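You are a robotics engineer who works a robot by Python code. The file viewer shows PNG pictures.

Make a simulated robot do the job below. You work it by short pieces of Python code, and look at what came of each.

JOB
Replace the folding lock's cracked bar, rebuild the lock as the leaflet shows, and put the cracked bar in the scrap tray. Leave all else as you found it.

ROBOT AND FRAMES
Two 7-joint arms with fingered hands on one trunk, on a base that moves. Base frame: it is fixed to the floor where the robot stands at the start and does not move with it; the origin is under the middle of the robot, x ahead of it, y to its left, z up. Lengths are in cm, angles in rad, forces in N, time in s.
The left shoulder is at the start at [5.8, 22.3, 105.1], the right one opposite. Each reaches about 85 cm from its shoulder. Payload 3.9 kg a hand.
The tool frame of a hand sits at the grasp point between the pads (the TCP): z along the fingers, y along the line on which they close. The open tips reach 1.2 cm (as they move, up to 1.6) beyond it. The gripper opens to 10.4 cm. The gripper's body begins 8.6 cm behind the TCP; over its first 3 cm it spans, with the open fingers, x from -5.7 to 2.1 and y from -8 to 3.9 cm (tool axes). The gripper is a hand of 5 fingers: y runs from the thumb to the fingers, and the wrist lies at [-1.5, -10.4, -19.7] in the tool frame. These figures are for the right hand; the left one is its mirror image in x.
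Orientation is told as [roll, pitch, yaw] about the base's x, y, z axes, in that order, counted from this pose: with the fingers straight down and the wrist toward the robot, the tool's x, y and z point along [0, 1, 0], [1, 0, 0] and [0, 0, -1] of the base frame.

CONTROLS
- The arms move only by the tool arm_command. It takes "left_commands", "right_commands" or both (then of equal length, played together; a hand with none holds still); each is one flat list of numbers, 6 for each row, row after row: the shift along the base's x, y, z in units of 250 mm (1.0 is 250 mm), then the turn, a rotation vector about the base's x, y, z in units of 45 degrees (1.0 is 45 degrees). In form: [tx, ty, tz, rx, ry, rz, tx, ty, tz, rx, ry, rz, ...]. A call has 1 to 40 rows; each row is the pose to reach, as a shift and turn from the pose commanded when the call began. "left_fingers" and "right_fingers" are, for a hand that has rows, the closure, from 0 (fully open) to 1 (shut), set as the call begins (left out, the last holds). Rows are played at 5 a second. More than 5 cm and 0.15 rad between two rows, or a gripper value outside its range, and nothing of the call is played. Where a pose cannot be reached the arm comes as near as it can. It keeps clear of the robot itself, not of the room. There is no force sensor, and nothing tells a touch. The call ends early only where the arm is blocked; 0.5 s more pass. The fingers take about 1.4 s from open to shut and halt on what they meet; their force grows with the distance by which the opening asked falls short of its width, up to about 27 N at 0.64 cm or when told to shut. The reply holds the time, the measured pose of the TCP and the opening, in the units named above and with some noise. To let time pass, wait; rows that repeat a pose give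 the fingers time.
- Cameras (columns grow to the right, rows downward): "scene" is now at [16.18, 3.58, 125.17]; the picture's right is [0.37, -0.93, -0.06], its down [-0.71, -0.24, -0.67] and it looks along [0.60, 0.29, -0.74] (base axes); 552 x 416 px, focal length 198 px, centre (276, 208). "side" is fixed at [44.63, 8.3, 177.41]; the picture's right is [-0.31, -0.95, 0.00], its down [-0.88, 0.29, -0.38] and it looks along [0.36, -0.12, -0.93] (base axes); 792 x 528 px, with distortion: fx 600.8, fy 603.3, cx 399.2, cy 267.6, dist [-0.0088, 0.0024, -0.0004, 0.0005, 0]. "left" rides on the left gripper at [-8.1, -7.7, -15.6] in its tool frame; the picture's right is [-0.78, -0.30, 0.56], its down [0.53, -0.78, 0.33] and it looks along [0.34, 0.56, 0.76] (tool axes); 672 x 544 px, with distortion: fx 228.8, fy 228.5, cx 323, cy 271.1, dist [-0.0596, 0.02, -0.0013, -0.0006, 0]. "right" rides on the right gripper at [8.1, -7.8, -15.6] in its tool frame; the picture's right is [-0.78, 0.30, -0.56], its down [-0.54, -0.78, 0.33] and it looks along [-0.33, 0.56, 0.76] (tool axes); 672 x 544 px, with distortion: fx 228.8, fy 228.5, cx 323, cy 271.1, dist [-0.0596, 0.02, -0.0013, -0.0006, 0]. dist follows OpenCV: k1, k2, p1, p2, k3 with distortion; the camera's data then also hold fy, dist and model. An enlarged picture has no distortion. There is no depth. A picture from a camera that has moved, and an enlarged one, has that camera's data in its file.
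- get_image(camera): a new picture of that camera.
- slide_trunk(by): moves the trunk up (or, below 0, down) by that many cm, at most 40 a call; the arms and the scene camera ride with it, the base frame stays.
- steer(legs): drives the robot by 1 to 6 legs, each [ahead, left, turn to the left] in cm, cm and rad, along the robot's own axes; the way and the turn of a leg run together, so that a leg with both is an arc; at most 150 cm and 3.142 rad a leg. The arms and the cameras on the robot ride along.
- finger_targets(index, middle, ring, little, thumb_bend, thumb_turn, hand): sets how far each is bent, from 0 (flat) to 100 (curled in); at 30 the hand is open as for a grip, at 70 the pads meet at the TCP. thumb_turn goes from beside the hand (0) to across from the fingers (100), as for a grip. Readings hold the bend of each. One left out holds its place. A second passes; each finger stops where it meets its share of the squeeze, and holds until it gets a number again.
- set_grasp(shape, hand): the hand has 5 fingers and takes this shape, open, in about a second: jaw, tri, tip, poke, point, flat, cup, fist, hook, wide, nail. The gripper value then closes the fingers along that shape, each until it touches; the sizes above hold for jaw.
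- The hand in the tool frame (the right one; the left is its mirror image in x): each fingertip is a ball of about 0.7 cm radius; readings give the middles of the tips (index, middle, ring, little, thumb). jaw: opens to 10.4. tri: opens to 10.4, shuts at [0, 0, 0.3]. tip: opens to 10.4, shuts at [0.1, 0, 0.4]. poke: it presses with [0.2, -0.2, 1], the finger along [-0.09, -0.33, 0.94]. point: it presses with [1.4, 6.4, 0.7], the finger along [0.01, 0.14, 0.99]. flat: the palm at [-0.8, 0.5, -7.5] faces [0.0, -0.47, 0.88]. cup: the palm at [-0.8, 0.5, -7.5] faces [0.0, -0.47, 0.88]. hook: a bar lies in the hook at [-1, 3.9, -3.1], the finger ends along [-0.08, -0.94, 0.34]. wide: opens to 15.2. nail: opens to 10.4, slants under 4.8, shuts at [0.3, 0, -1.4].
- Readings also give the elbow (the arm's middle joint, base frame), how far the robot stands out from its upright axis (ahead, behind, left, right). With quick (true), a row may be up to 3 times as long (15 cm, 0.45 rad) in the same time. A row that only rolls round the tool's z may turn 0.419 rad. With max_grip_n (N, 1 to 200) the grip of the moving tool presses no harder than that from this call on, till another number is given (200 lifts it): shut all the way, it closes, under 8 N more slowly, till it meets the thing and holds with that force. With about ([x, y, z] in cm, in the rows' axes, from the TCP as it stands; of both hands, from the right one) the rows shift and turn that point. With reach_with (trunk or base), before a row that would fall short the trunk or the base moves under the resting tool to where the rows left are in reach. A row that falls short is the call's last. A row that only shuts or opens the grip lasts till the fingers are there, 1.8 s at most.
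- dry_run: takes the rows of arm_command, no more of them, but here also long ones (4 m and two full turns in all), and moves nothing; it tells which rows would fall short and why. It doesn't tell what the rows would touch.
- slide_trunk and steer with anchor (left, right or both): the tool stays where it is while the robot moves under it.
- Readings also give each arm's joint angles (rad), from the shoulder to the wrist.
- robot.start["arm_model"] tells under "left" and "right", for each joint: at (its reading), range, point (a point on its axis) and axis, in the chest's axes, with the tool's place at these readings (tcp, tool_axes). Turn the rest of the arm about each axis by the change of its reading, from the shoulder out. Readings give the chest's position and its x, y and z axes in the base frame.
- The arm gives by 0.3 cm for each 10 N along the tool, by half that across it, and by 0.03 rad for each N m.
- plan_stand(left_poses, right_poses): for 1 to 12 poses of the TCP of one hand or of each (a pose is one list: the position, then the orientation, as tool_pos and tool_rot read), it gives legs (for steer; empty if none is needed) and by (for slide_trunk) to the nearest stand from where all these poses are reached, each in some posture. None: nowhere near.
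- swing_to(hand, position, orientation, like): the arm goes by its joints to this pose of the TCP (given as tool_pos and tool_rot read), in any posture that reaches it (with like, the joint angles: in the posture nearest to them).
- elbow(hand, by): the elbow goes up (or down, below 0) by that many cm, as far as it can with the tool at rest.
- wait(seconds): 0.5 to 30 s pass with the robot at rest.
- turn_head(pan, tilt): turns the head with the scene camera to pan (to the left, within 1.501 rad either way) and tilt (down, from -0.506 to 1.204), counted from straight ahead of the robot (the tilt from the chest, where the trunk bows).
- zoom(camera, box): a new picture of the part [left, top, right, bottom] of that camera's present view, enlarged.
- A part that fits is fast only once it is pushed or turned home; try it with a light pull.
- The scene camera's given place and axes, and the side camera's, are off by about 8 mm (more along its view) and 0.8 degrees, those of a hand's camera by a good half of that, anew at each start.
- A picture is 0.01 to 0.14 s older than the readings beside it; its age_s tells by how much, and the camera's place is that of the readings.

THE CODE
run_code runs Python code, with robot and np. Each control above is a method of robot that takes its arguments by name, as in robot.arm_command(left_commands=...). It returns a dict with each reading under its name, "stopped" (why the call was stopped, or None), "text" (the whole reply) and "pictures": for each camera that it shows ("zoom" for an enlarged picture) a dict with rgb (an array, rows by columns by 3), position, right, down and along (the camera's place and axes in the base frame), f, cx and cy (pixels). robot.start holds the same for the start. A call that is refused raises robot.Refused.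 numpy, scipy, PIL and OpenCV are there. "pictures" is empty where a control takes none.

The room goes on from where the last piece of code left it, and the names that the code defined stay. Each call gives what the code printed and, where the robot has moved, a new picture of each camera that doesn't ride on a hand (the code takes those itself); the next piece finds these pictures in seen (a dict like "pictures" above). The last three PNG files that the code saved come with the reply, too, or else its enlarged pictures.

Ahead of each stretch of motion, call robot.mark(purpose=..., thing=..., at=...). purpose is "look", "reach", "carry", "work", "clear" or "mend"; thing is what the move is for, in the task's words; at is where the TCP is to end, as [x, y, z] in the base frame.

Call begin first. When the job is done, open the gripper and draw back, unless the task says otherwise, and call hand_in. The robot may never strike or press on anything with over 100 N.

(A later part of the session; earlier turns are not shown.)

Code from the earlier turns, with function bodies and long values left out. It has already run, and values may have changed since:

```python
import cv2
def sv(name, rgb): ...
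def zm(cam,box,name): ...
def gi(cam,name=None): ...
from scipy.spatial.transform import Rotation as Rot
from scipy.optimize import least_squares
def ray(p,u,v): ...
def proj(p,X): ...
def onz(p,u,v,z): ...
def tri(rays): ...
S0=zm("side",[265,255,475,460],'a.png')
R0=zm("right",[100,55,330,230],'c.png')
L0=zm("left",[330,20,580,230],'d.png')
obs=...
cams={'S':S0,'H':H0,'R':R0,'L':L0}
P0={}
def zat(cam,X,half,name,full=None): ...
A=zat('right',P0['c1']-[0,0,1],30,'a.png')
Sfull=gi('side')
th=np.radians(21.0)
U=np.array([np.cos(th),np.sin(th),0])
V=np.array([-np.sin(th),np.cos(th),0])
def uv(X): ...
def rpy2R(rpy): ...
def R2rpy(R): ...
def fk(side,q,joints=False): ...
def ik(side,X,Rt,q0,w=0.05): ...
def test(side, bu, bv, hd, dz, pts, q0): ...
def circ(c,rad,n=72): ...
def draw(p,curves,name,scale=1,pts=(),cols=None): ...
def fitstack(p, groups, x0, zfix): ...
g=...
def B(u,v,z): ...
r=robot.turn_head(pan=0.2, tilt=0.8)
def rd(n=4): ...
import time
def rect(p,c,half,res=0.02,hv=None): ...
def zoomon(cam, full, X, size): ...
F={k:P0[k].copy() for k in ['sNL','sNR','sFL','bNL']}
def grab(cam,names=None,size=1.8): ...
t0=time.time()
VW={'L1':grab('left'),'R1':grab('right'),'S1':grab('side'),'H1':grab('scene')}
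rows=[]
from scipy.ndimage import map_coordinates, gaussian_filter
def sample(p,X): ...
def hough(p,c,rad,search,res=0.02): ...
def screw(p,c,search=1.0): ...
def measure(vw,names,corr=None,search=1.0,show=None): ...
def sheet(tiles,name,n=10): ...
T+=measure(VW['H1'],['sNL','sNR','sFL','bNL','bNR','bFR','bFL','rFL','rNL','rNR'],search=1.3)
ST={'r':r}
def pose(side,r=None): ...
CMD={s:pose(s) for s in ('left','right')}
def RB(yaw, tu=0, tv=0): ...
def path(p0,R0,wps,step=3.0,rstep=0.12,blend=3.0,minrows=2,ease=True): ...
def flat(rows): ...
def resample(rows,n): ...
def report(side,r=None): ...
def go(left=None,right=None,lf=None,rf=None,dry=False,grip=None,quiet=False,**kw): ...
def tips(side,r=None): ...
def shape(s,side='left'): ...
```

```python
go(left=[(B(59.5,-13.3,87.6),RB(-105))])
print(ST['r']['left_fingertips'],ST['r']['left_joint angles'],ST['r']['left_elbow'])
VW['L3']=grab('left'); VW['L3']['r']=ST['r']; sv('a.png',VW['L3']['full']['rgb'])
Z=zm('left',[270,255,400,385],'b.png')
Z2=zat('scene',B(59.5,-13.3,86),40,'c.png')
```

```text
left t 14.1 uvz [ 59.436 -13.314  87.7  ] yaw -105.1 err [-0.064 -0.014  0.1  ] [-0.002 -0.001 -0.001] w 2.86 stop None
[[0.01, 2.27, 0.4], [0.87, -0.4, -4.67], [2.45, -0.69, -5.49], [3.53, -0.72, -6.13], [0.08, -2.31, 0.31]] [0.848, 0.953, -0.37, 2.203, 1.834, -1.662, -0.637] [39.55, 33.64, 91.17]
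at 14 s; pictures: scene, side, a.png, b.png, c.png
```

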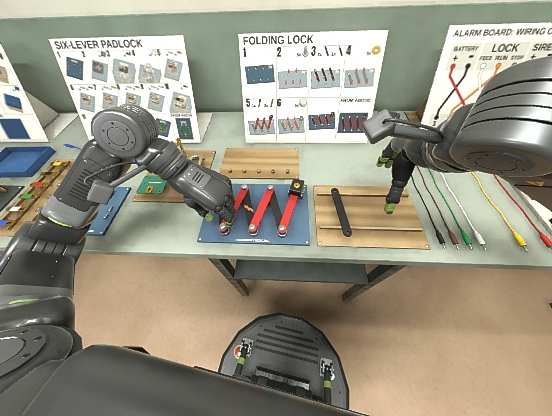

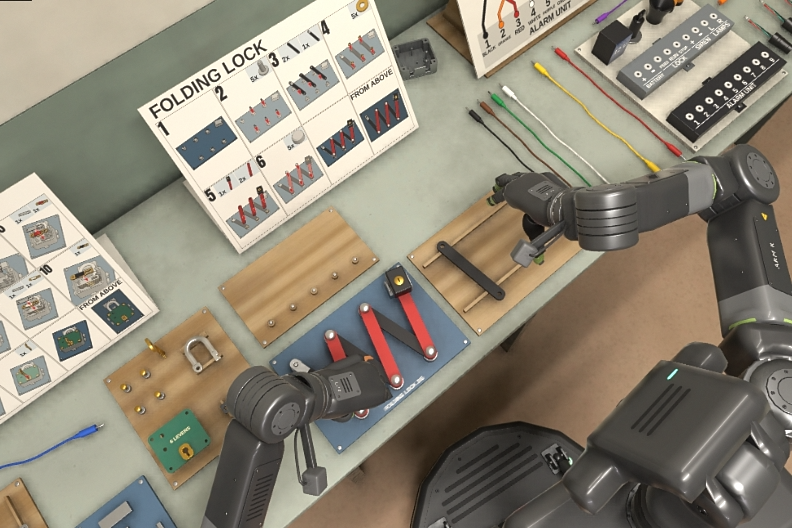

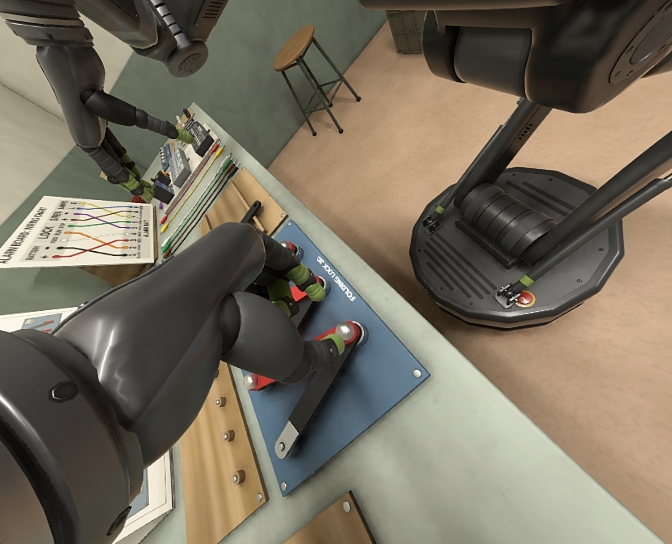

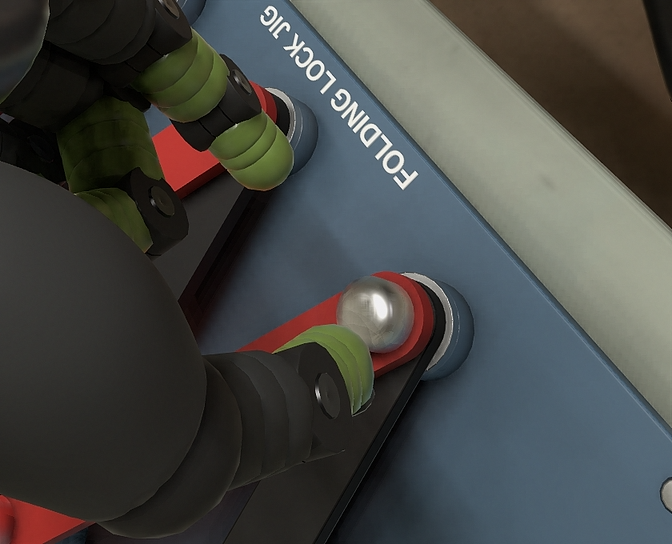

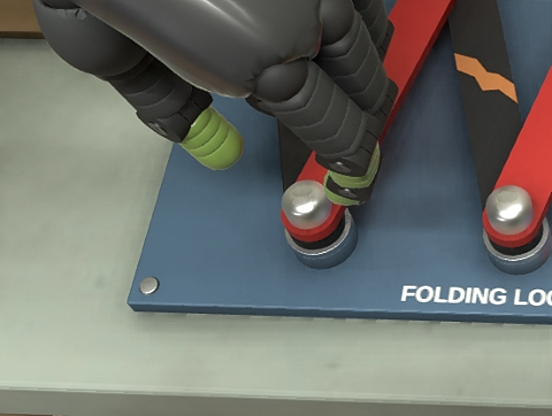

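```python
DEL={c:np.zeros(6) for c in ('left','right','side','scene')}
def corr(cam,p,d=None):
    d=DEL[cam] if d is None else d
    M=np.array([p['right'],p['down'],p['along']]).T
    uu,_,vt=np.linalg.svd(M); M=uu@vt
    M2=M@Rot.from_rotvec(d[3:]).as_matrix()
    q=dict(p); q['position']=np.array(p['position'])+M@d[:3]; q['right'],q['down'],q['along']=M2.T
    return q
T=[]
T+=measure(VW['L2'],['sNL','sNR','bNR','rNL','rNR','rFR'],search=1.2)
T+=measure(VW['L3'],['sNL','sFL','bNL','sNR','rNL'],search=1.2)
VW['L0']={'cam':'left','full':L0,'z':{k:L0 for k in F}}; T+=measure(VW['L0'],['sNL','sNR','rNL'],search=1.1)
VW['R0']={'cam':'right','full':R0,'z':{k:R0 for k in F}}; T+=measure(VW['R0'],['sNL','sNR','sFL','bNL','rNL'],search=1.0)
VW['S0']={'cam':'side','full':S0,'z':{k:S0 for k in F}}; T+=measure(VW['S0'],['sNL','sNR','sFL','bNL','bNR','rNL'],search=1.1)
sheet(T,'a.png')
```

```text
at 14 s; pictures: a.png
```

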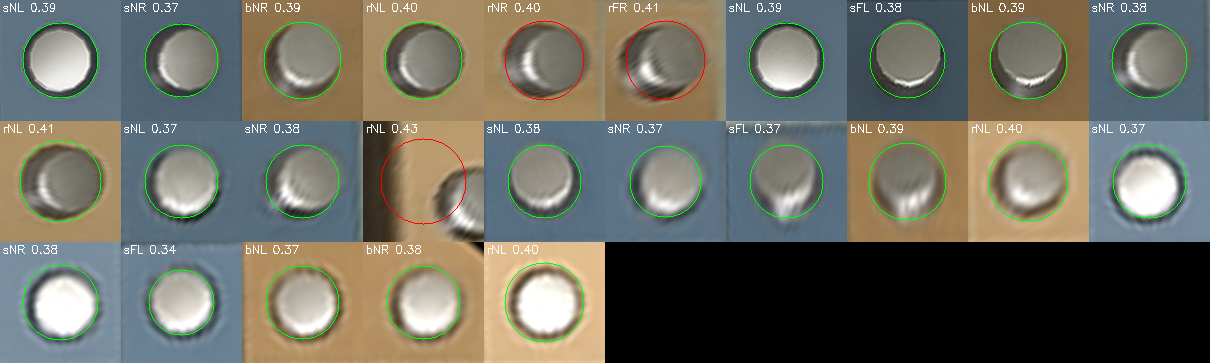

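```python
EXTRA=[]   # (cam, picture, pixel, world point, sigma cm)
def bundle(verbose=True,skip=()):
    names=sorted({k for n,vw in VW.items() for k in vw.get('obs',{})})
    vn=[n for n in VW if VW[n].get('obs') and n not in skip]; cs=['left','right','side','scene']
    def unpack(x):
        D={c:x[6*i:6*i+6] for i,c in enumerate(cs)}; o=24
        zs=x[o:o+2]; o+=2
        Pp={k:np.r_[x[o+2*i:o+2*i+2],zs[0] if k[0]=='s' else zs[1]] for i,k in enumerate(names)}; o+=2*len(names)
        Vd={n:x[o+6*i:o+6*i+6] for i,n in enumerate(vn)}
        return D,Pp,Vd
    def f(x,lab=None):
        D,Pp,Vd=unpack(x); out=[]
        for n in vn:
            vw=VW[n]; p=corr(vw['cam'],vw['full'],D[vw['cam']]+Vd[n]); M=np.array([p['right'],p['down'],p['along']])
            for k,(a,b) in vw['obs'].items():
                c=M@(Pp[k]-p['position']); d=np.array([a,b,1.]); d/=np.linalg.norm(d)
                e=np.cross(c,d); sg=0.015+0.0004*np.linalg.norm(c)
                out+=list(e/sg)
                if lab is not None: lab.append((n,k,round(float(np.linalg.norm(e)),3)))
            s=(0.3 if vw['cam']=='side' else 1.0)*(2.5 if n[-1]=='0' and len(n)==2 and vw['cam']!='side' else 1)
            out+=list(Vd[n]/(s*np.array([0.025]*3+[0.0012]*3)))
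        for cam,p,px,X,sg in EXTRA:
            o,d=ray(corr(cam,p,D[cam]),*px); e=np.cross(X-o,d); out+=list(e/sg)
            if lab is not None: lab.append((cam,'tip',round(float(np.linalg.norm(e)),3)))
        for c in cs: out+=list(D[c]/(np.array([0.35,0.35,0.5]+[0.006]*3)*(1 if c in('left','right') else 1.8)))
        return np.array(out)
    x0=np.r_[np.concatenate([DEL[c] for c in cs]),F['sNL'][2],F['bNL'][2],np.concatenate([F[k][:2] for k in names]),np.zeros(6*len(vn))]
    s=least_squares(f,x0,loss='soft_l1',f_scale=2.0,x_scale='jac'); D,Pp,Vd=unpack(s.x)
    sd=np.sqrt(np.diag(np.linalg.inv(s.jac.T@s.jac)))
    for i,c in enumerate(cs):
        DEL[c]=D[c].copy()
        if verbose: print(c,D[c][:3],np.degrees(D[c][3:]),'sd',sd[6*i:6*i+3])
    for k in names:
        F[k]=Pp[k]
    lab=[]; f(s.x,lab)
    if verbose:
        print({k:uv(F[k]).round(2).tolist() for k in names},'sd z',sd[24:26]); print('worst',sorted(lab,key=lambda t:-t[2])[:8])
        print('view shifts',{n:(round(float(np.linalg.norm(Vd[n][:3])),3),round(float(np.linalg.norm(Vd[n][3:])),4)) for n in vn})
    return Vd
Vd=bundle()
def ball(p,X,rad=0.7):
    d=X-p['position']; d/=np.linalg.norm(d); a=np.cross(d,[0.1,0.2,1]); a/=np.linalg.norm(a); b=np.cross(d,a)
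    t=np.linspace(0,2*np.pi,60)[:,None]; return X+rad*(np.cos(t)*a+np.sin(t)*b)
tp=tips('left')
p=corr('left',Z); draw(p,[ball(p,tp[0]),ball(p,tp[4])],'a.png',1.5)
p=corr('scene',Z2); draw(p,[ball(p,tp[0]),ball(p,tp[4])],'b.png',1.5)
```

```text
left [0.07  0.076 1.106] [ 0.1    0.119 -0.222] sd [0.175 0.118 0.241]
right [-0.306 -0.235 -0.296] [-0.038 -0.391  0.331] sd [0.212 0.149 0.254]
side [-0.199 -0.246 -0.834] [0.128 0.093 0.053] sd [0.427 0.438 0.359]
scene [-0.125 -0.252 -1.386] [-1.054 -0.25  -0.429] sd [0.179 0.218 0.27 ]
{'bFL': [91.85, -7.05, 80.58], 'bFR': [92.19, -30.57, 80.58], 'bNL': [79.31, -7.2, 80.58], 'bNR': [79.63, -30.74, 80.58], 'rFL': [75.81, -36.3, 80.58], 'rFR': [76.2, -61.25, 80.58], 'rNL': [58.27, -36.55, 80.58], 'rNR': [58.64, -61.53, 80.58], 'sFL': [75.42, -6.55, 80.8], 'sFR': [75.77, -33.11, 80.8], 'sNL': [57.87, -6.8, 80.8], 'sNR': [58.23, -33.34, 80.8]} sd z [0.327 0.329]
worst [('S0', 'sNL', 0.034), ('S0', 'sFL', 0.031), ('R0', 'sNR', 0.025), ('L1', 'bNL', 0.024), ('R0', 'sNL', 0.023), ('S0', 'bNL', 0.023), ('S0', 'sNR', 0.02), ('H1', 'sNL', 0.019)]
view shifts {'L1': (0.009, 0.0006), 'R1': (0.009, 0.0005), 'S1': (0.0, 0.0001), 'H1': (0.001, 0.0002), 'L2': (0.01, 0.0007), 'L3': (0.01, 0.0005), 'L0': (0.032, 0.0038), 'R0': (0.049, 0.0025), 'S0': (0.0, 0.0001)}
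at 14 s; pictures: a.png, b.png
```

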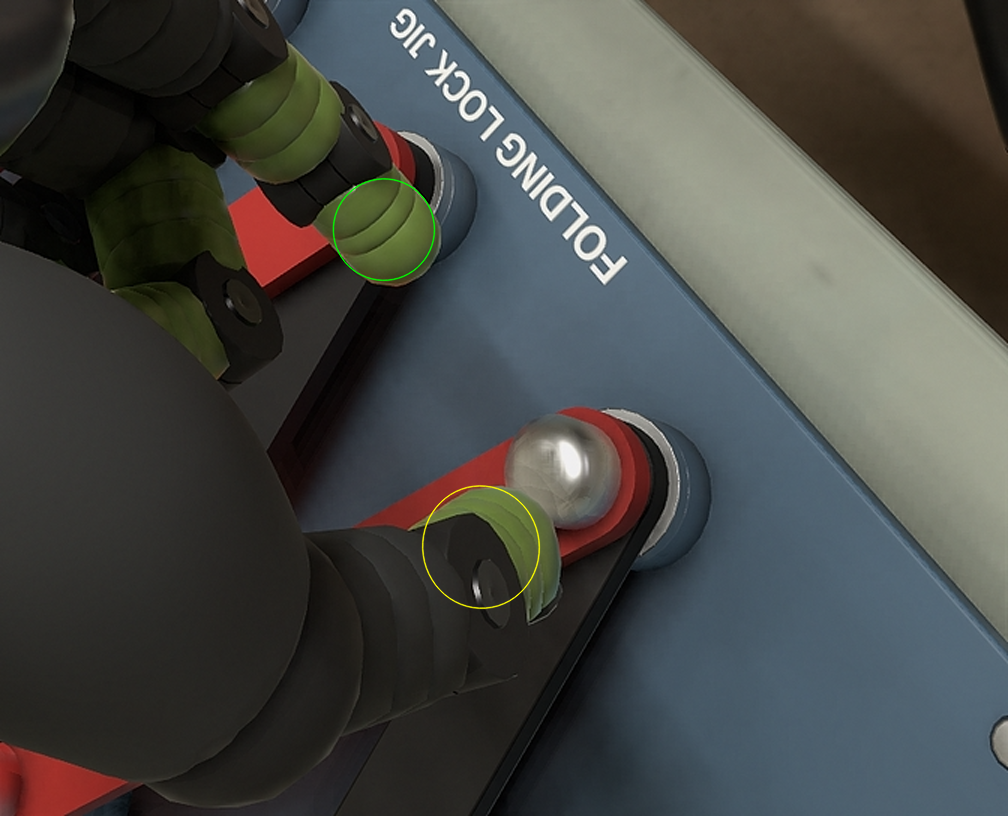

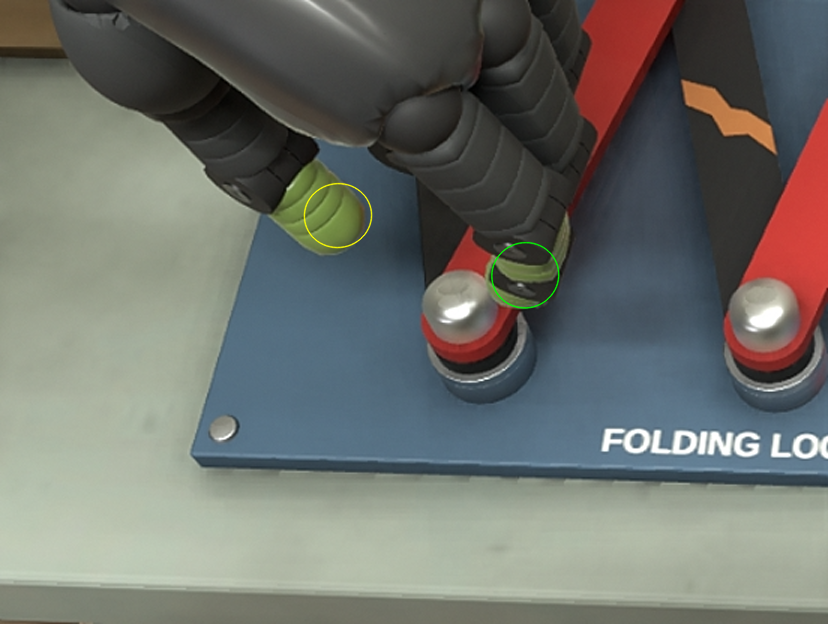

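```python
def hull(p,c,prof,n=96):
    # silhouette of a body of revolution: prof = [(radius, height)], gives 3D points on the outline
    X=np.vstack([circ(np.array(c)+[0,0,h],r_,n)[:-1] for r_,h in prof]); q=proj(p,X).astype(np.float32)
    i=cv2.convexHull(q,returnPoints=False)[:,0]; return X[np.r_[i,i[0]]]
CAP=[(0.78,0),(0.78,0.7),(0.62,0.87)]
def sdist(p,c,prof,px):
    q=proj(p,hull(p,c,prof)).astype(np.float32); sc=np.linalg.norm(np.array(c)-p['position'])/p['f']
    return [cv2.pointPolygonTest(q,(float(u),float(v)),True)*sc for u,v in px]
EXTRA[:]=[('left',Z,(386/1.5,232/1.5),tp[0],0.08),('scene',Z2,(523/1.5,273/1.5),tp[0],0.08),('scene',Z2,(330/1.5,216/1.5),tp[4],0.15)]
bundle()
Zc=zoomon('left',VW['L3']['full'],B(60,-13.2,83.2),1.6); sv('a.png',Zc['rgb'])
Hf=gi('scene'); Zh=zoomon('scene',Hf,B(60,-16.5,83.2),1.6); sv('b.png',cv2.resize(Zh['rgb'],None,fx=2,fy=2,interpolation=cv2.INTER_CUBIC))
```

```text
left [0.063 0.061 1.107] [ 0.1    0.133 -0.225] sd [0.067 0.065 0.099]
right [-0.273 -0.211 -0.284] [-0.025 -0.395  0.338] sd [0.164 0.105 0.118]
side [-0.2   -0.264 -0.892] [0.131 0.103 0.049] sd [0.428 0.435 0.272]
scene [-0.071 -0.228 -1.405] [-1.046 -0.248 -0.432] sd [0.156 0.136 0.164]
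{'bFL': [91.87, -7.06, 80.56], 'bFR': [92.21, -30.6, 80.56], 'bNL': [79.32, -7.22, 80.56], 'bNR': [79.65, -30.77, 80.56], 'rFL': [75.83, -36.34, 80.56], 'rFR': [76.21, -61.3, 80.56], 'rNL': [58.27, -36.59, 80.56], 'rNR': [58.64, -61.58, 80.56], 'sFL': [75.43, -6.56, 80.78], 'sFR': [75.78, -33.14, 80.78], 'sNL': [57.87, -6.81, 80.78], 'sNR': [58.23, -33.38, 80.78]} sd z [0.118 0.122]
worst [('scene', 'tip', 0.125), ('S0', 'sNL', 0.033), ('S0', 'sFL', 0.033), ('left', 'tip', 0.033), ('scene', 'tip', 0.027), ('L1', 'bNL', 0.025), ('R0', 'sNR', 0.025), ('H1', 'sNL', 0.024)]
view shifts {'L1': (0.012, 0.0006), 'R1': (0.008, 0.0005), 'S1': (0.0, 0.0001), 'H1': (0.004, 0.0004), 'L2': (0.01, 0.0007), 'L3': (0.011, 0.0004), 'L0': (0.032, 0.0037), 'R0': (0.046, 0.0026), 'S0': (0.0, 0.0001)}
at 14 s; pictures: a.png, b.png
```

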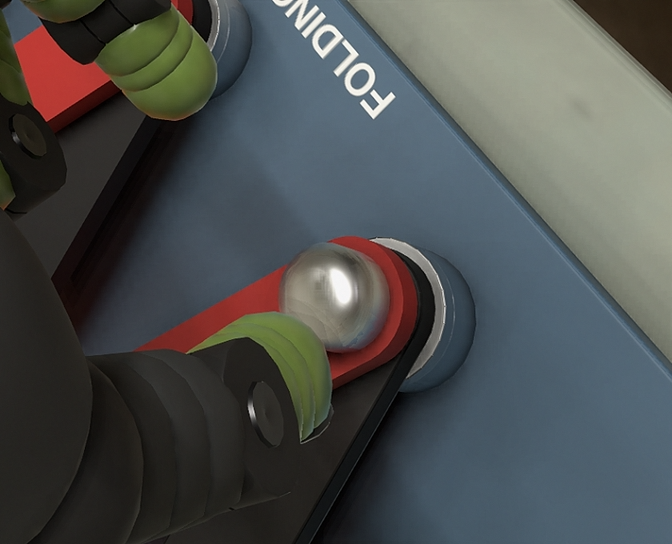

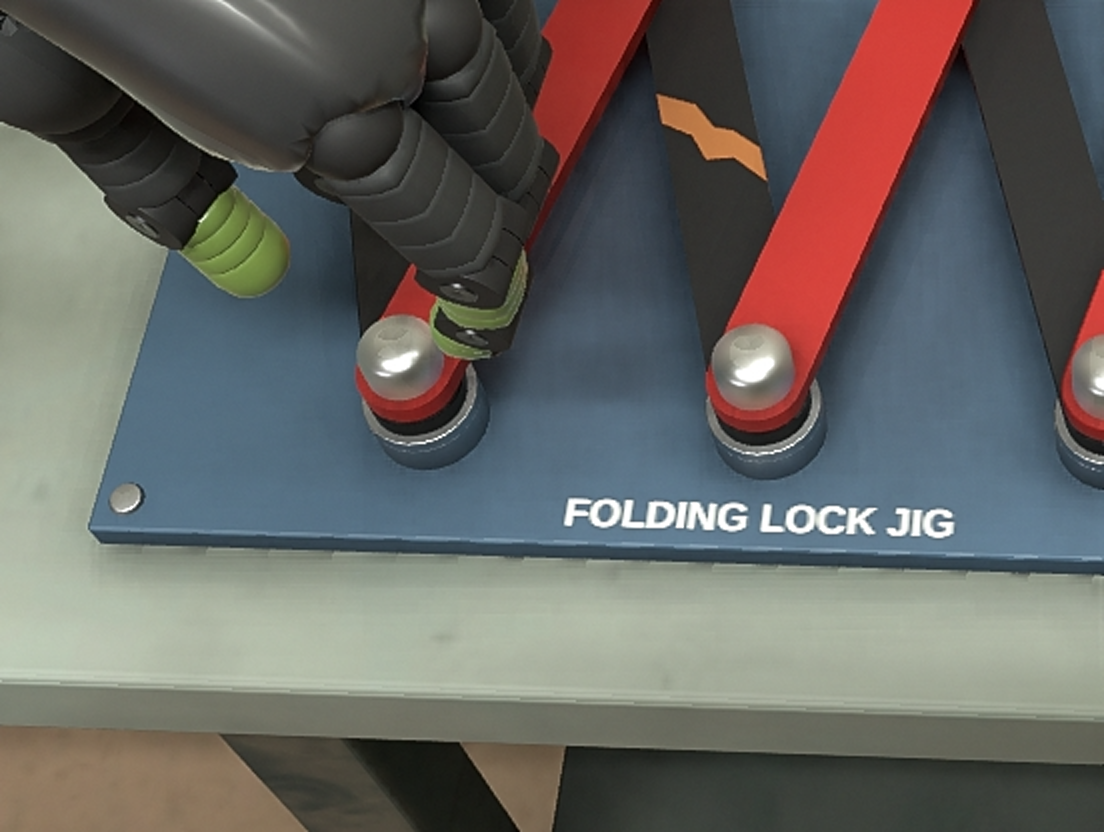

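```python
pz=corr('left',Zc); ph=corr('scene',Zh); pA=corr('right',A,DEL['right']+Vd['R0'])
def h2(l): return [(u/2,v/2) for u,v in l]
views=[
 (pz,{'base':[(445,262),(466,283),(475,318),(465,358),(440,383),(412,392)],'rim':[(385,238),(415,245),(438,272),(447,308),(440,345),(420,371)],
      'redtop':[(350,237),(380,247),(398,272),(403,300),(397,332),(375,361)],'redbot':[(400,253),(414,278),(419,308),(410,338)],
      'cap':[(280,290),(290,262),(310,246),(335,242),(362,250),(382,272),(389,300),(383,328),(362,348),(340,352)]}),
 (pA,{'base':g[0][0],'rim':g[1][0],'redbot':g[3][0],'redtop':g[4][0],'cap':g[5][0]+[(265,205),(275,178),(300,164),(335,165),(375,181),(405,208),(418,245)]}),
 (ph,{'base':h2([(385,450),(405,465),(432,468),(465,456),(486,428)]),'rim':h2([(366,415),(385,439),(420,447),(455,435),(477,405)]),
      'cap':h2([(358,355),(366,328),(395,315),(425,324),(444,365),(432,390),(400,401),(370,390)])})]
def f(x):
    c=x[:2]; z0=80.78; out=[]
    lv={'base':(x[2],z0),'rim':(x[2],z0+x[3]),'redbot':(x[4],z0+x[5]),'redtop':(x[4],z0+x[6])}
    for i,(p,o) in enumerate(views):
        cc=c+(x[10:12] if i==1 else 0)
        for k,px in o.items():
            if k=='cap': out+=sdist(p,[*cc,z0+x[6]],[(x[7],0),(x[7],x[8]),(x[7]-(x[9]-x[8]),x[9])],px)
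            else: out+=[np.linalg.norm(onz(p,u,v,lv[k][1])[:2]-cc)-lv[k][0] for u,v in px]
    return np.r_[out,0.3*x[10:12],0.05*(x[9]-x[8]-0.15)]
s=least_squares(f,np.r_[B(60,-13.2,0)[:2],1.2,1.15,1.0,1.8,2.3,0.78,0.7,0.87,0,0],diff_step=None,x_scale=1,jac=lambda x:np.array([(f(x+0.004*e)-f(x-0.004*e))/0.008 for e in np.eye(12)]).T)
x=s.x; print(uv([*x[:2],0]),'Rcup,hcup,Rbar,redbot,redtop,Rcap,hside,hcap',x[2:10],x[10:],np.std(s.fun))
J={1:np.r_[x[:2],0]}
ps=corr('side',S0)
for k in ['J0','c1','c2','c3','c4','c5','p1','p2','p3','p4','p5']:
    X,e=tri([ray(corr(c,cams[n],DEL[c]+(Vd[n+'0'] if n+'0' in Vd else 0)),*obs[k][n]) for n,c in (('S','side'),('H','scene'),('R','right'),('L','left'))]); P0[k+'c']=X
    print(k,uv(X),np.round(e,2))
```

```text
[ 60.008 -12.893   0.   ] Rcup,hcup,Rbar,redbot,redtop,Rcap,hside,hcap [1.191 1.078 1.017 1.763 2.281 0.78  0.79  1.025] [0.049 0.06 ] 0.02568855509557994
J0 [72.414 -9.158 82.504] [0.02 0.03 0.04 0.01]
c1 [ 59.929 -12.87   83.697] [0.03 0.05 0.04 0.02]
c2 [ 72.541 -16.338  83.648] [0.03 0.07 0.05 0.06]
c3 [ 60.059 -20.075  83.629] [0.04 0.07 0.04 0.05]
c4 [ 72.606 -23.471  83.664] [0.04 0.07 0.03 0.07]
c5 [ 60.145 -27.224  83.68 ] [0.04 0.08 0.08 0.05]
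p1 [ 81.084 -10.016  81.444] [0.05 0.06 0.05 0.04]
p2 [ 81.191 -14.483  81.425] [0.05 0.02 0.03 0.06]
p3 [ 81.25  -18.971  81.393] [0.03 0.03 0.06 0.06]
p4 [ 81.32  -23.466  81.435] [0.03 0.02 0.04 0.04]
p5 [ 81.296 -27.902  81.481] [0.04 0.09 0.09 0.07]
at 14 s; pictures: none, as the robot has not moved
```

```python
J={0:(72.45,-9.13),1:(60.0,-12.89),2:(72.55,-16.31),3:(60.10,-20.07),4:(72.65,-23.49),5:(60.2,-27.25)}
def off(side='left'): return pose(side)[0]-CMD[side][0]
def aim(u,v,z,side='left'): return B(u,v,z)-off(side)
def grip(val,force=None,side='left',n=1):
    a={side:np.zeros((n,6)),('lf' if side=='left' else 'rf'):val}
    r=go(grip=force,**a); print(r[side+'_fingertips'][0],r[side+'_fingertips'][1],r[side+'_fingertips'][4],r[side+'_bend']); return r
def look(name='a.png',box=(280,270,392,360)): return zm('left',list(box),name)
go(left=[(aim(*J[1],84.05),RB(-105))],step=1.2)
grip(1.0,25)
Z=look(); Z2=zat('scene',B(*J[1],84),30,'b.png',Hf)
print(ST['r']['left_elbow'])
```

```text
left t 15.5 uvz [ 59.953 -12.945  84.   ] yaw -104.9 err [-0.111 -0.069  0.05 ] [-0.002 -0.     0.001] w 2.86 stop None
left t 17.2 uvz [ 59.927 -12.957  83.99 ] yaw -104.9 err [-0.137 -0.081  0.04 ] [-0.002 -0.001  0.001] w 0.59 stop None
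[-0.12, 1.03, 0.52] [0.81, -0.34, -5.28] [-0.02, -1.18, 0.16] [66.0, 97.0, 99.0, 100.0, 66.0, 100.0]
[37.68, 33.36, 89.95]
at 17 s; pictures: scene, side, a.png, b.png
```

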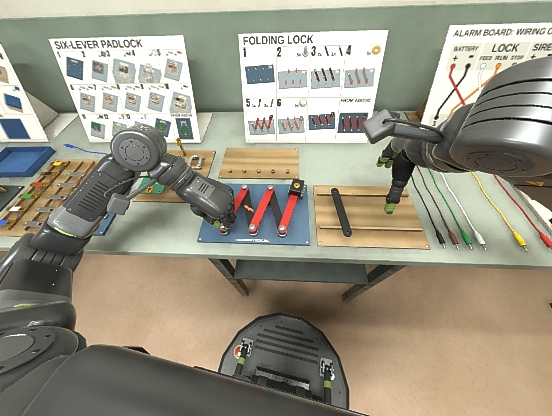

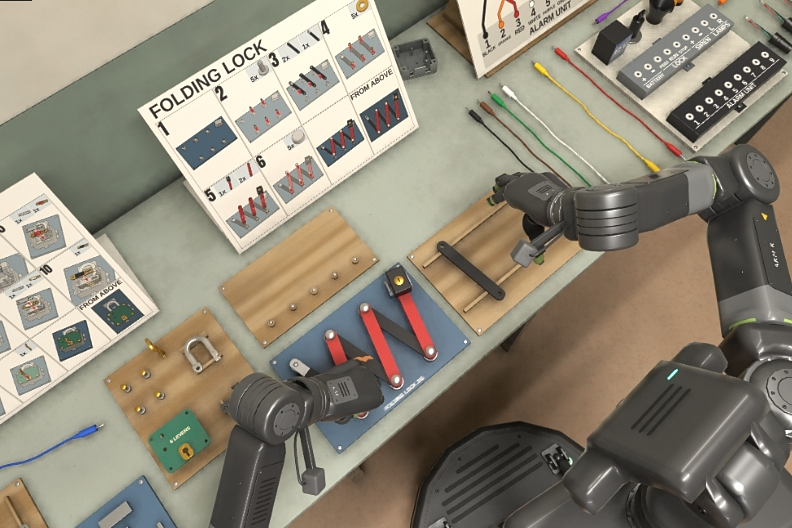

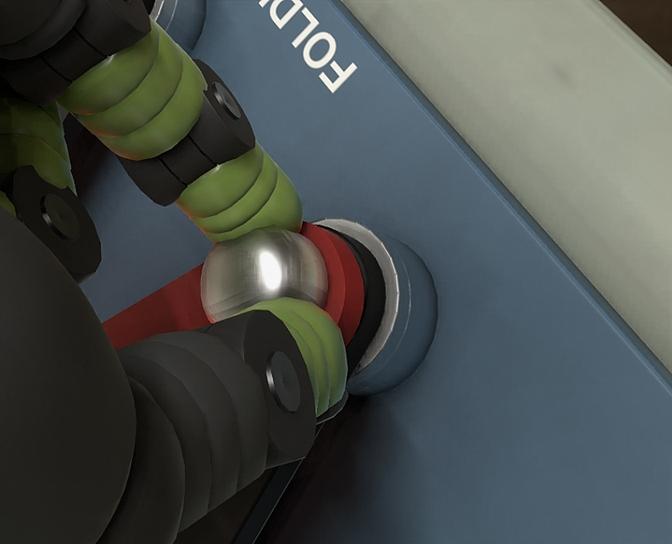

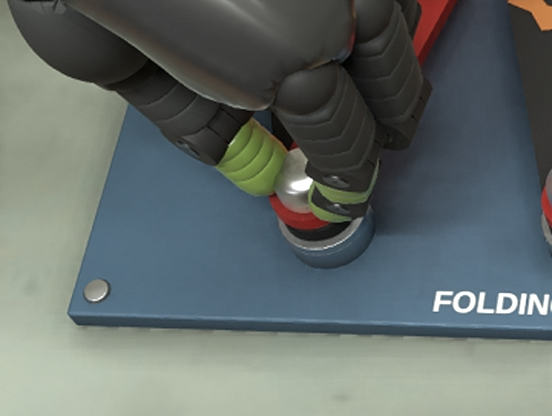

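```python
CAP=[(0.78,0),(0.78,0.8),(0.58,1.0)]
tp=tips('left'); print(uv(tp[0]),uv(tp[4]))
for nm,cam,z in (('a.png','left',Z),('b.png','scene',Z2)):
    p=corr(cam,z); draw(p,[ball(p,tp[0]),ball(p,tp[4]),hull(p,B(*J[1],83.08),CAP),circ(B(*J[1],81.88),1.19)],nm,1.5)
print(ST['r']['text'])
```

```text
[ 59.546 -13.922  83.472] [ 60.212 -11.812  83.828]
t: 17.2
left_tool_pos: [60.59, 9.38, 83.99]
left_tool_rot: [0.001, -0.002, -1.465]
left_grip_width: 0.59
left_shape: tip
left_bend: [66.0, 97.0, 99.0, 100.0, 66.0, 100.0]
left_fingertips: [[-0.12, 1.03, 0.52], [0.81, -0.34, -5.28], [2.59, -0.69, -6.08], [3.6, -0.87, -6.56], [-0.02, -1.18, 0.16]]
left_joint angles: [0.738, 0.969, -0.377, 2.185, 1.763, -1.606, -0.733]
left_elbow: [37.68, 33.36, 89.95]
right_tool_pos: [77.55, -21.21, 95.33]
right_tool_rot: [0.0, 0.002, 0.223]
right_grip_width: 10.36
right_shape: jaw
right_bend: [30.0, 30.0, 30.0, 30.0, 30.0, 97.0]
right_fingertips: [[0.6, 5.85, 0.29], [-1.1, 5.98, 0.42], [-2.78, 5.87, -0.07], [-4.29, 5.76, -1.98], [0.05, -5.89, 0.29]]
right_joint angles: [1.555, 0.691, -0.979, 2.253, -2.068, 1.927, -1.861]
right_elbow: [71.69, -51.89, 101.27]
left joints allow a turn about the tool's z of: [2.793, -0.873]
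trunk travel left (down, up): [-17.5, 21.6]
robot x, y, heading: [31.28, -18.09, 0.226]
stands out: [52.1, 42.4, 57.0, 49.5]
chest position: [33.22, -17.5, 105.6]
chest axes: [[0.9615, 0.2178, -0.1676], [-0.221, 0.9753, -0.0005], [0.1633, 0.0376, 0.9859]]
head pan, tilt: [0.199, 0.798]
at 17 s; pictures: a.png, b.png
```

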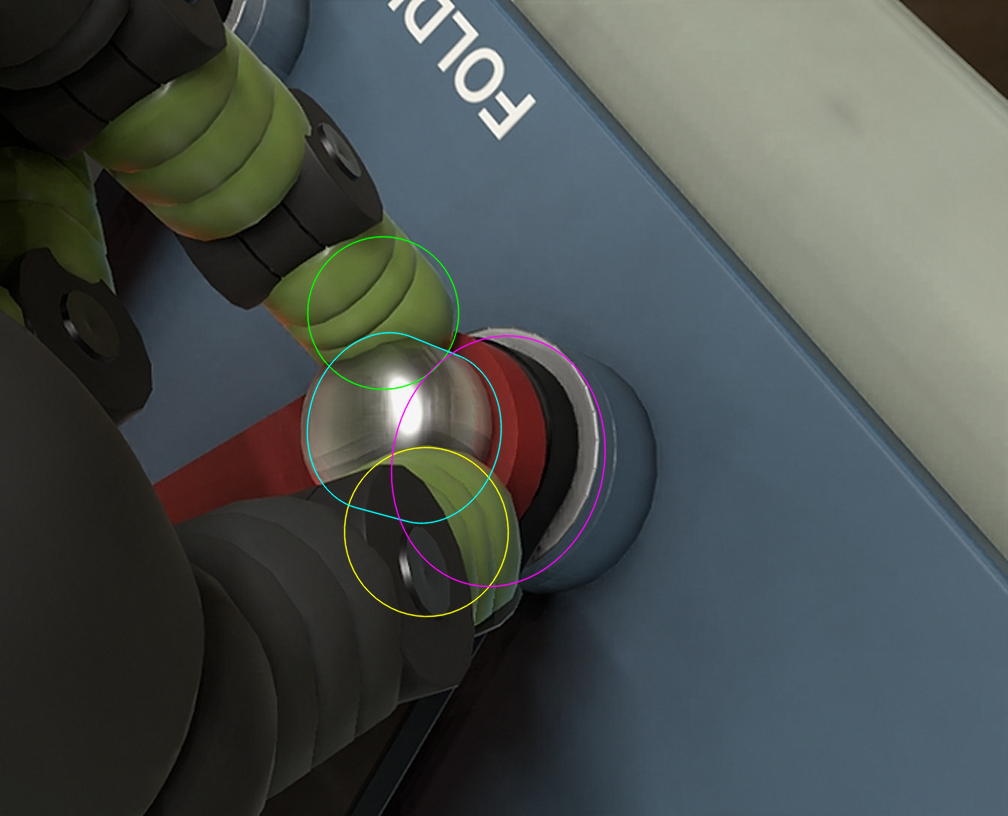

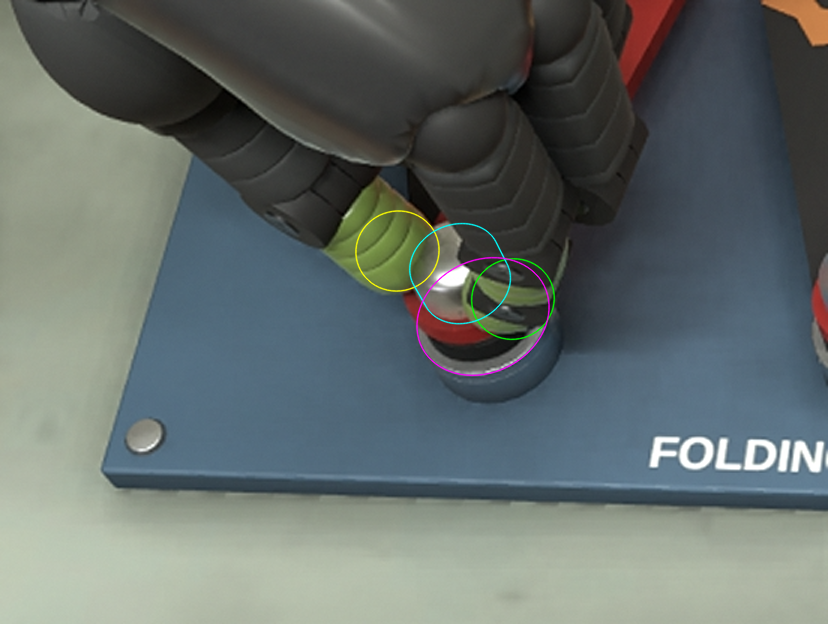

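```python
def rel(du=0,dv=0,dz=0,side='left'): return CMD[side][0]+B(du,dv,dz)
def ft(side='left'):
    r=ST['r']; print(r[side+'_fingertips'][0],r[side+'_fingertips'][1],r[side+'_fingertips'][4],r[side+'_bend'])
robot.mark(purpose="work", thing="cap", at=[float(x) for x in B(*J[1],86)])
go(left=[(rel(dz=0.7),)],step=0.2,ease=False); ft()
Z=look(); Z2=zat('scene',B(*J[1],84),30,'b.png',Hf)
```

```text
left t 18.5 uvz [ 59.896 -13.094  84.89 ] yaw -104.9 err [-0.168 -0.219  0.24 ] [-0.003 -0.     0.001] w 0.32 stop None
[-0.18, 0.31, 0.32] [0.77, -0.2, -5.92] [-0.08, -0.41, -0.03] [71.0, 100.0, 100.0, 100.0, 69.0, 100.0]
at 19 s; pictures: scene, side, a.png, b.png
```

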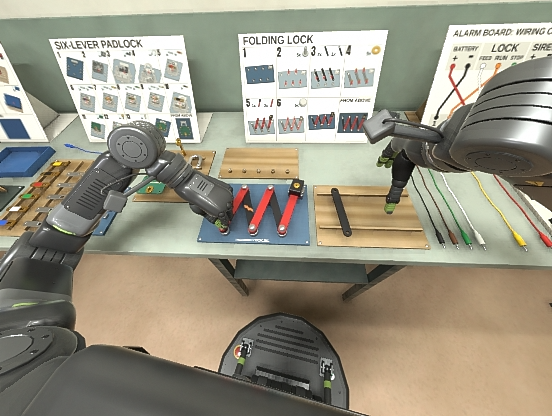

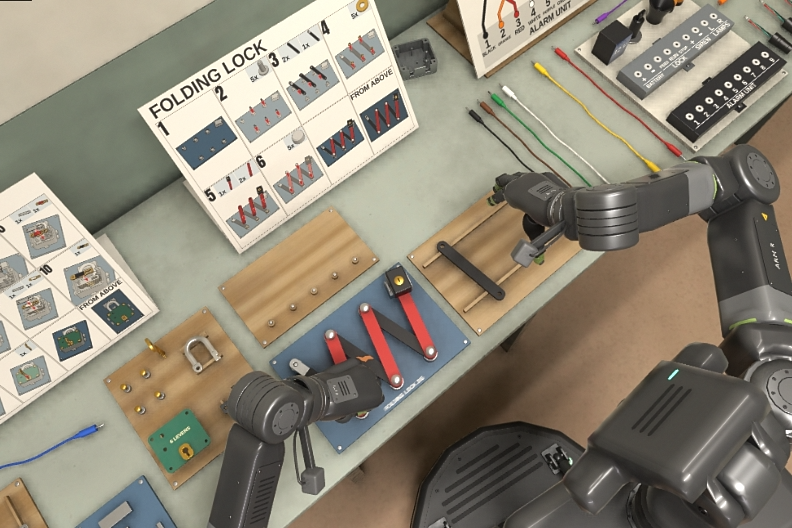

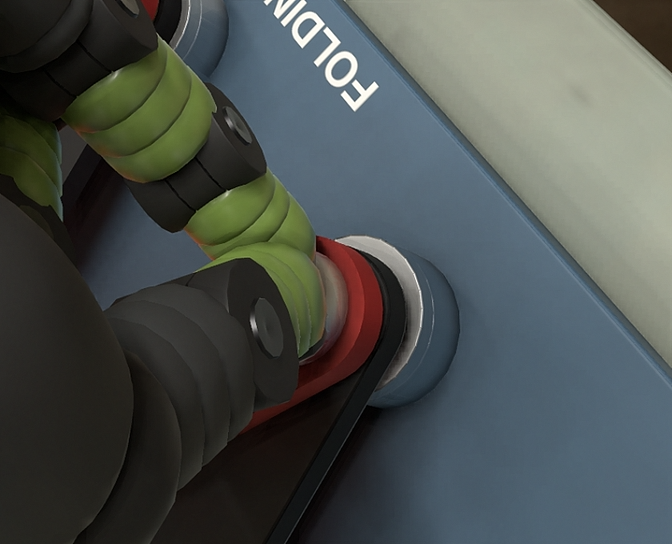

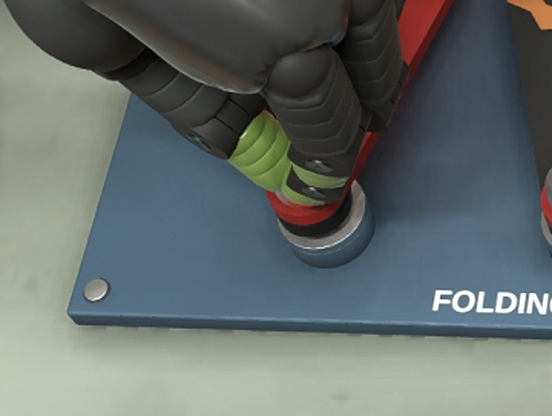

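```python
tp=tips('left'); print(uv(tp[0]),uv(tp[4]))
for nm,cam,z in (('a.png','left',Z),('b.png','scene',Z2)):
    p=corr(cam,z); draw(p,[circ(B(*J[1],83.08),1.0),circ(B(*J[1],82.58),1.0),hull(p,B(*J[1],83.08),CAP),circ(B(*J[1],81.88),1.19)],nm,2)
zm('scene',[205,175,310,250],'c.png');
```

```text
[ 59.642 -13.348  84.571] [ 59.924 -12.678  84.919]
at 19 s; pictures: a.png, b.png, c.png
```

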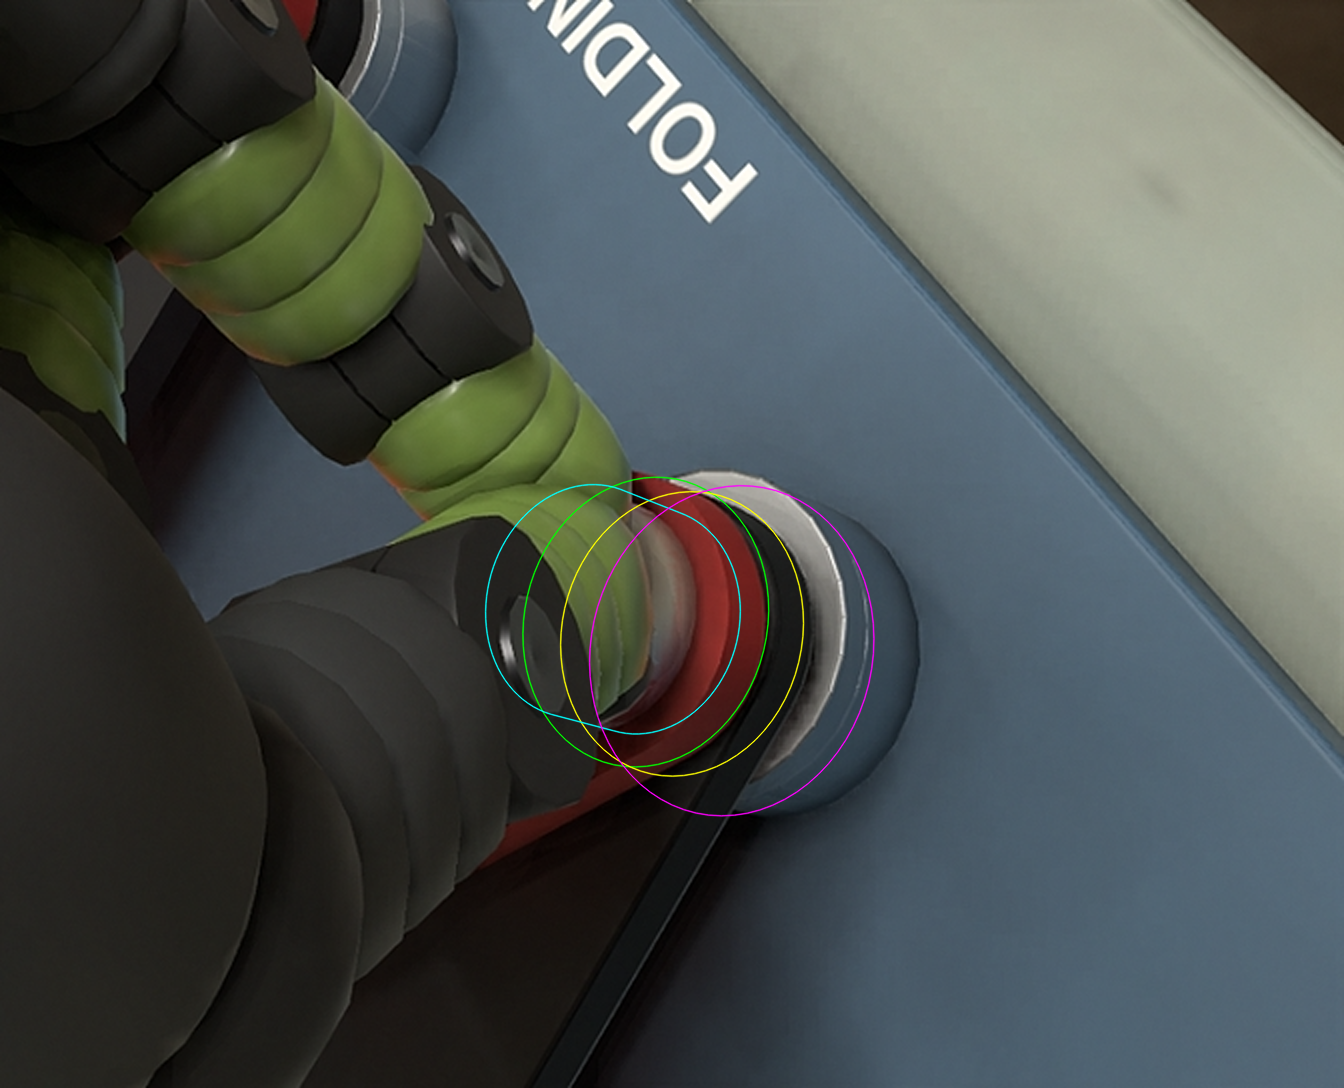

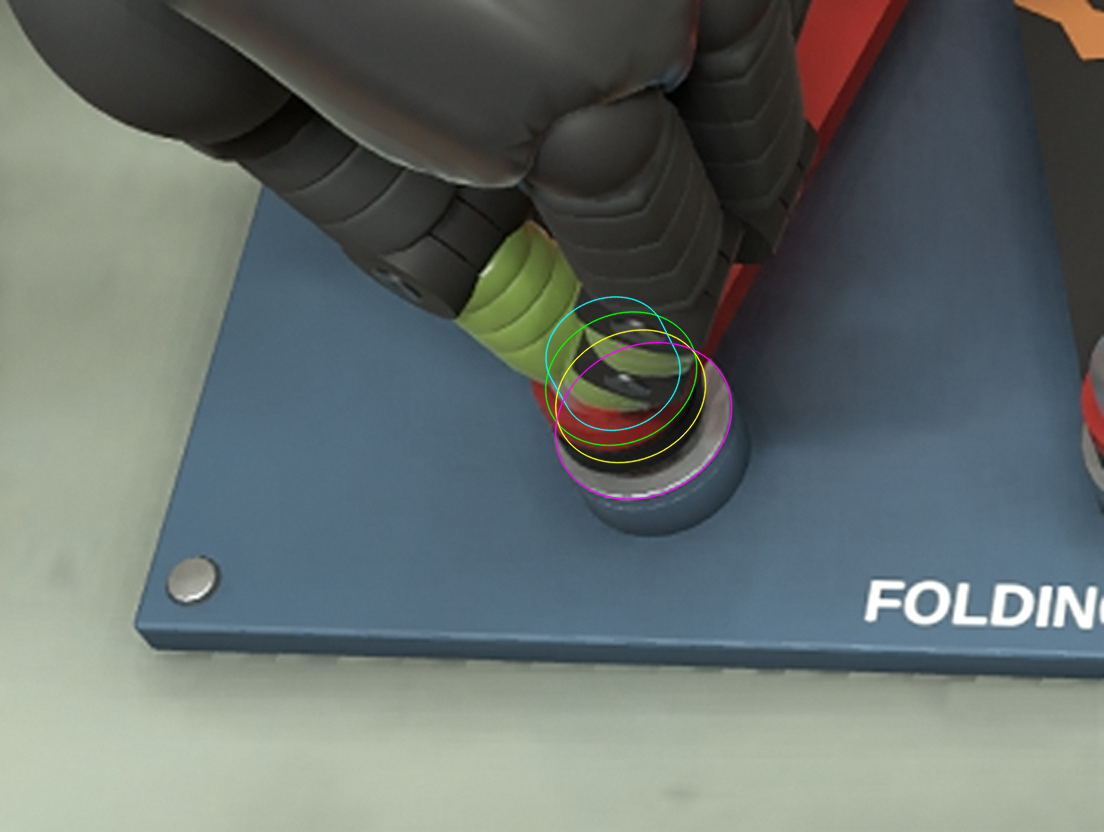

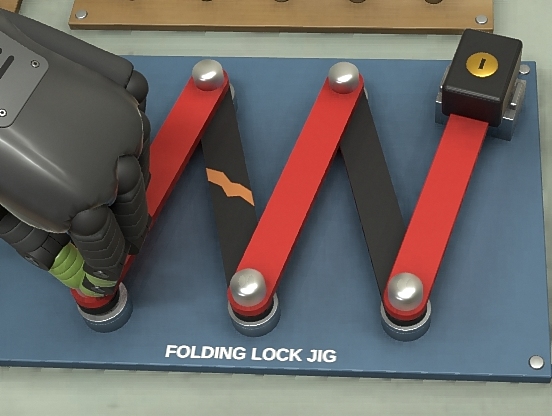

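```python
robot.mark(purpose="mend", thing="cap", at=[float(x) for x in B(*J[1],84.6)])
go(left=[(rel(dz=-0.15),)],lf=0.7,minrows=3); ft()
Z=look(); Z2=zat('scene',B(*J[1],84),30,'b.png',Hf)
for nm,cam,z in (('a.png','left',Z),('b.png','scene',Z2)):
    p=corr(cam,z); draw(p,[circ(B(*J[1],83.08),1.0),circ(B(*J[1],82.58),1.0),hull(p,B(*J[1],83.08),CAP),circ(B(*J[1],81.88),1.19)],nm,1.5)
```

```text
left t 19.9 uvz [ 59.973 -12.921  84.69 ] yaw -104.9 err [-0.091 -0.045  0.19 ] [-0.002 -0.001  0.001] w 3.18 stop None
[-0.05, 2.26, 0.37] [0.8, -0.36, -4.67] [0.02, -2.38, 0.35] [57.0, 93.0, 95.0, 96.0, 58.0, 100.0]
at 20 s; pictures: scene, side, a.png, b.png
```

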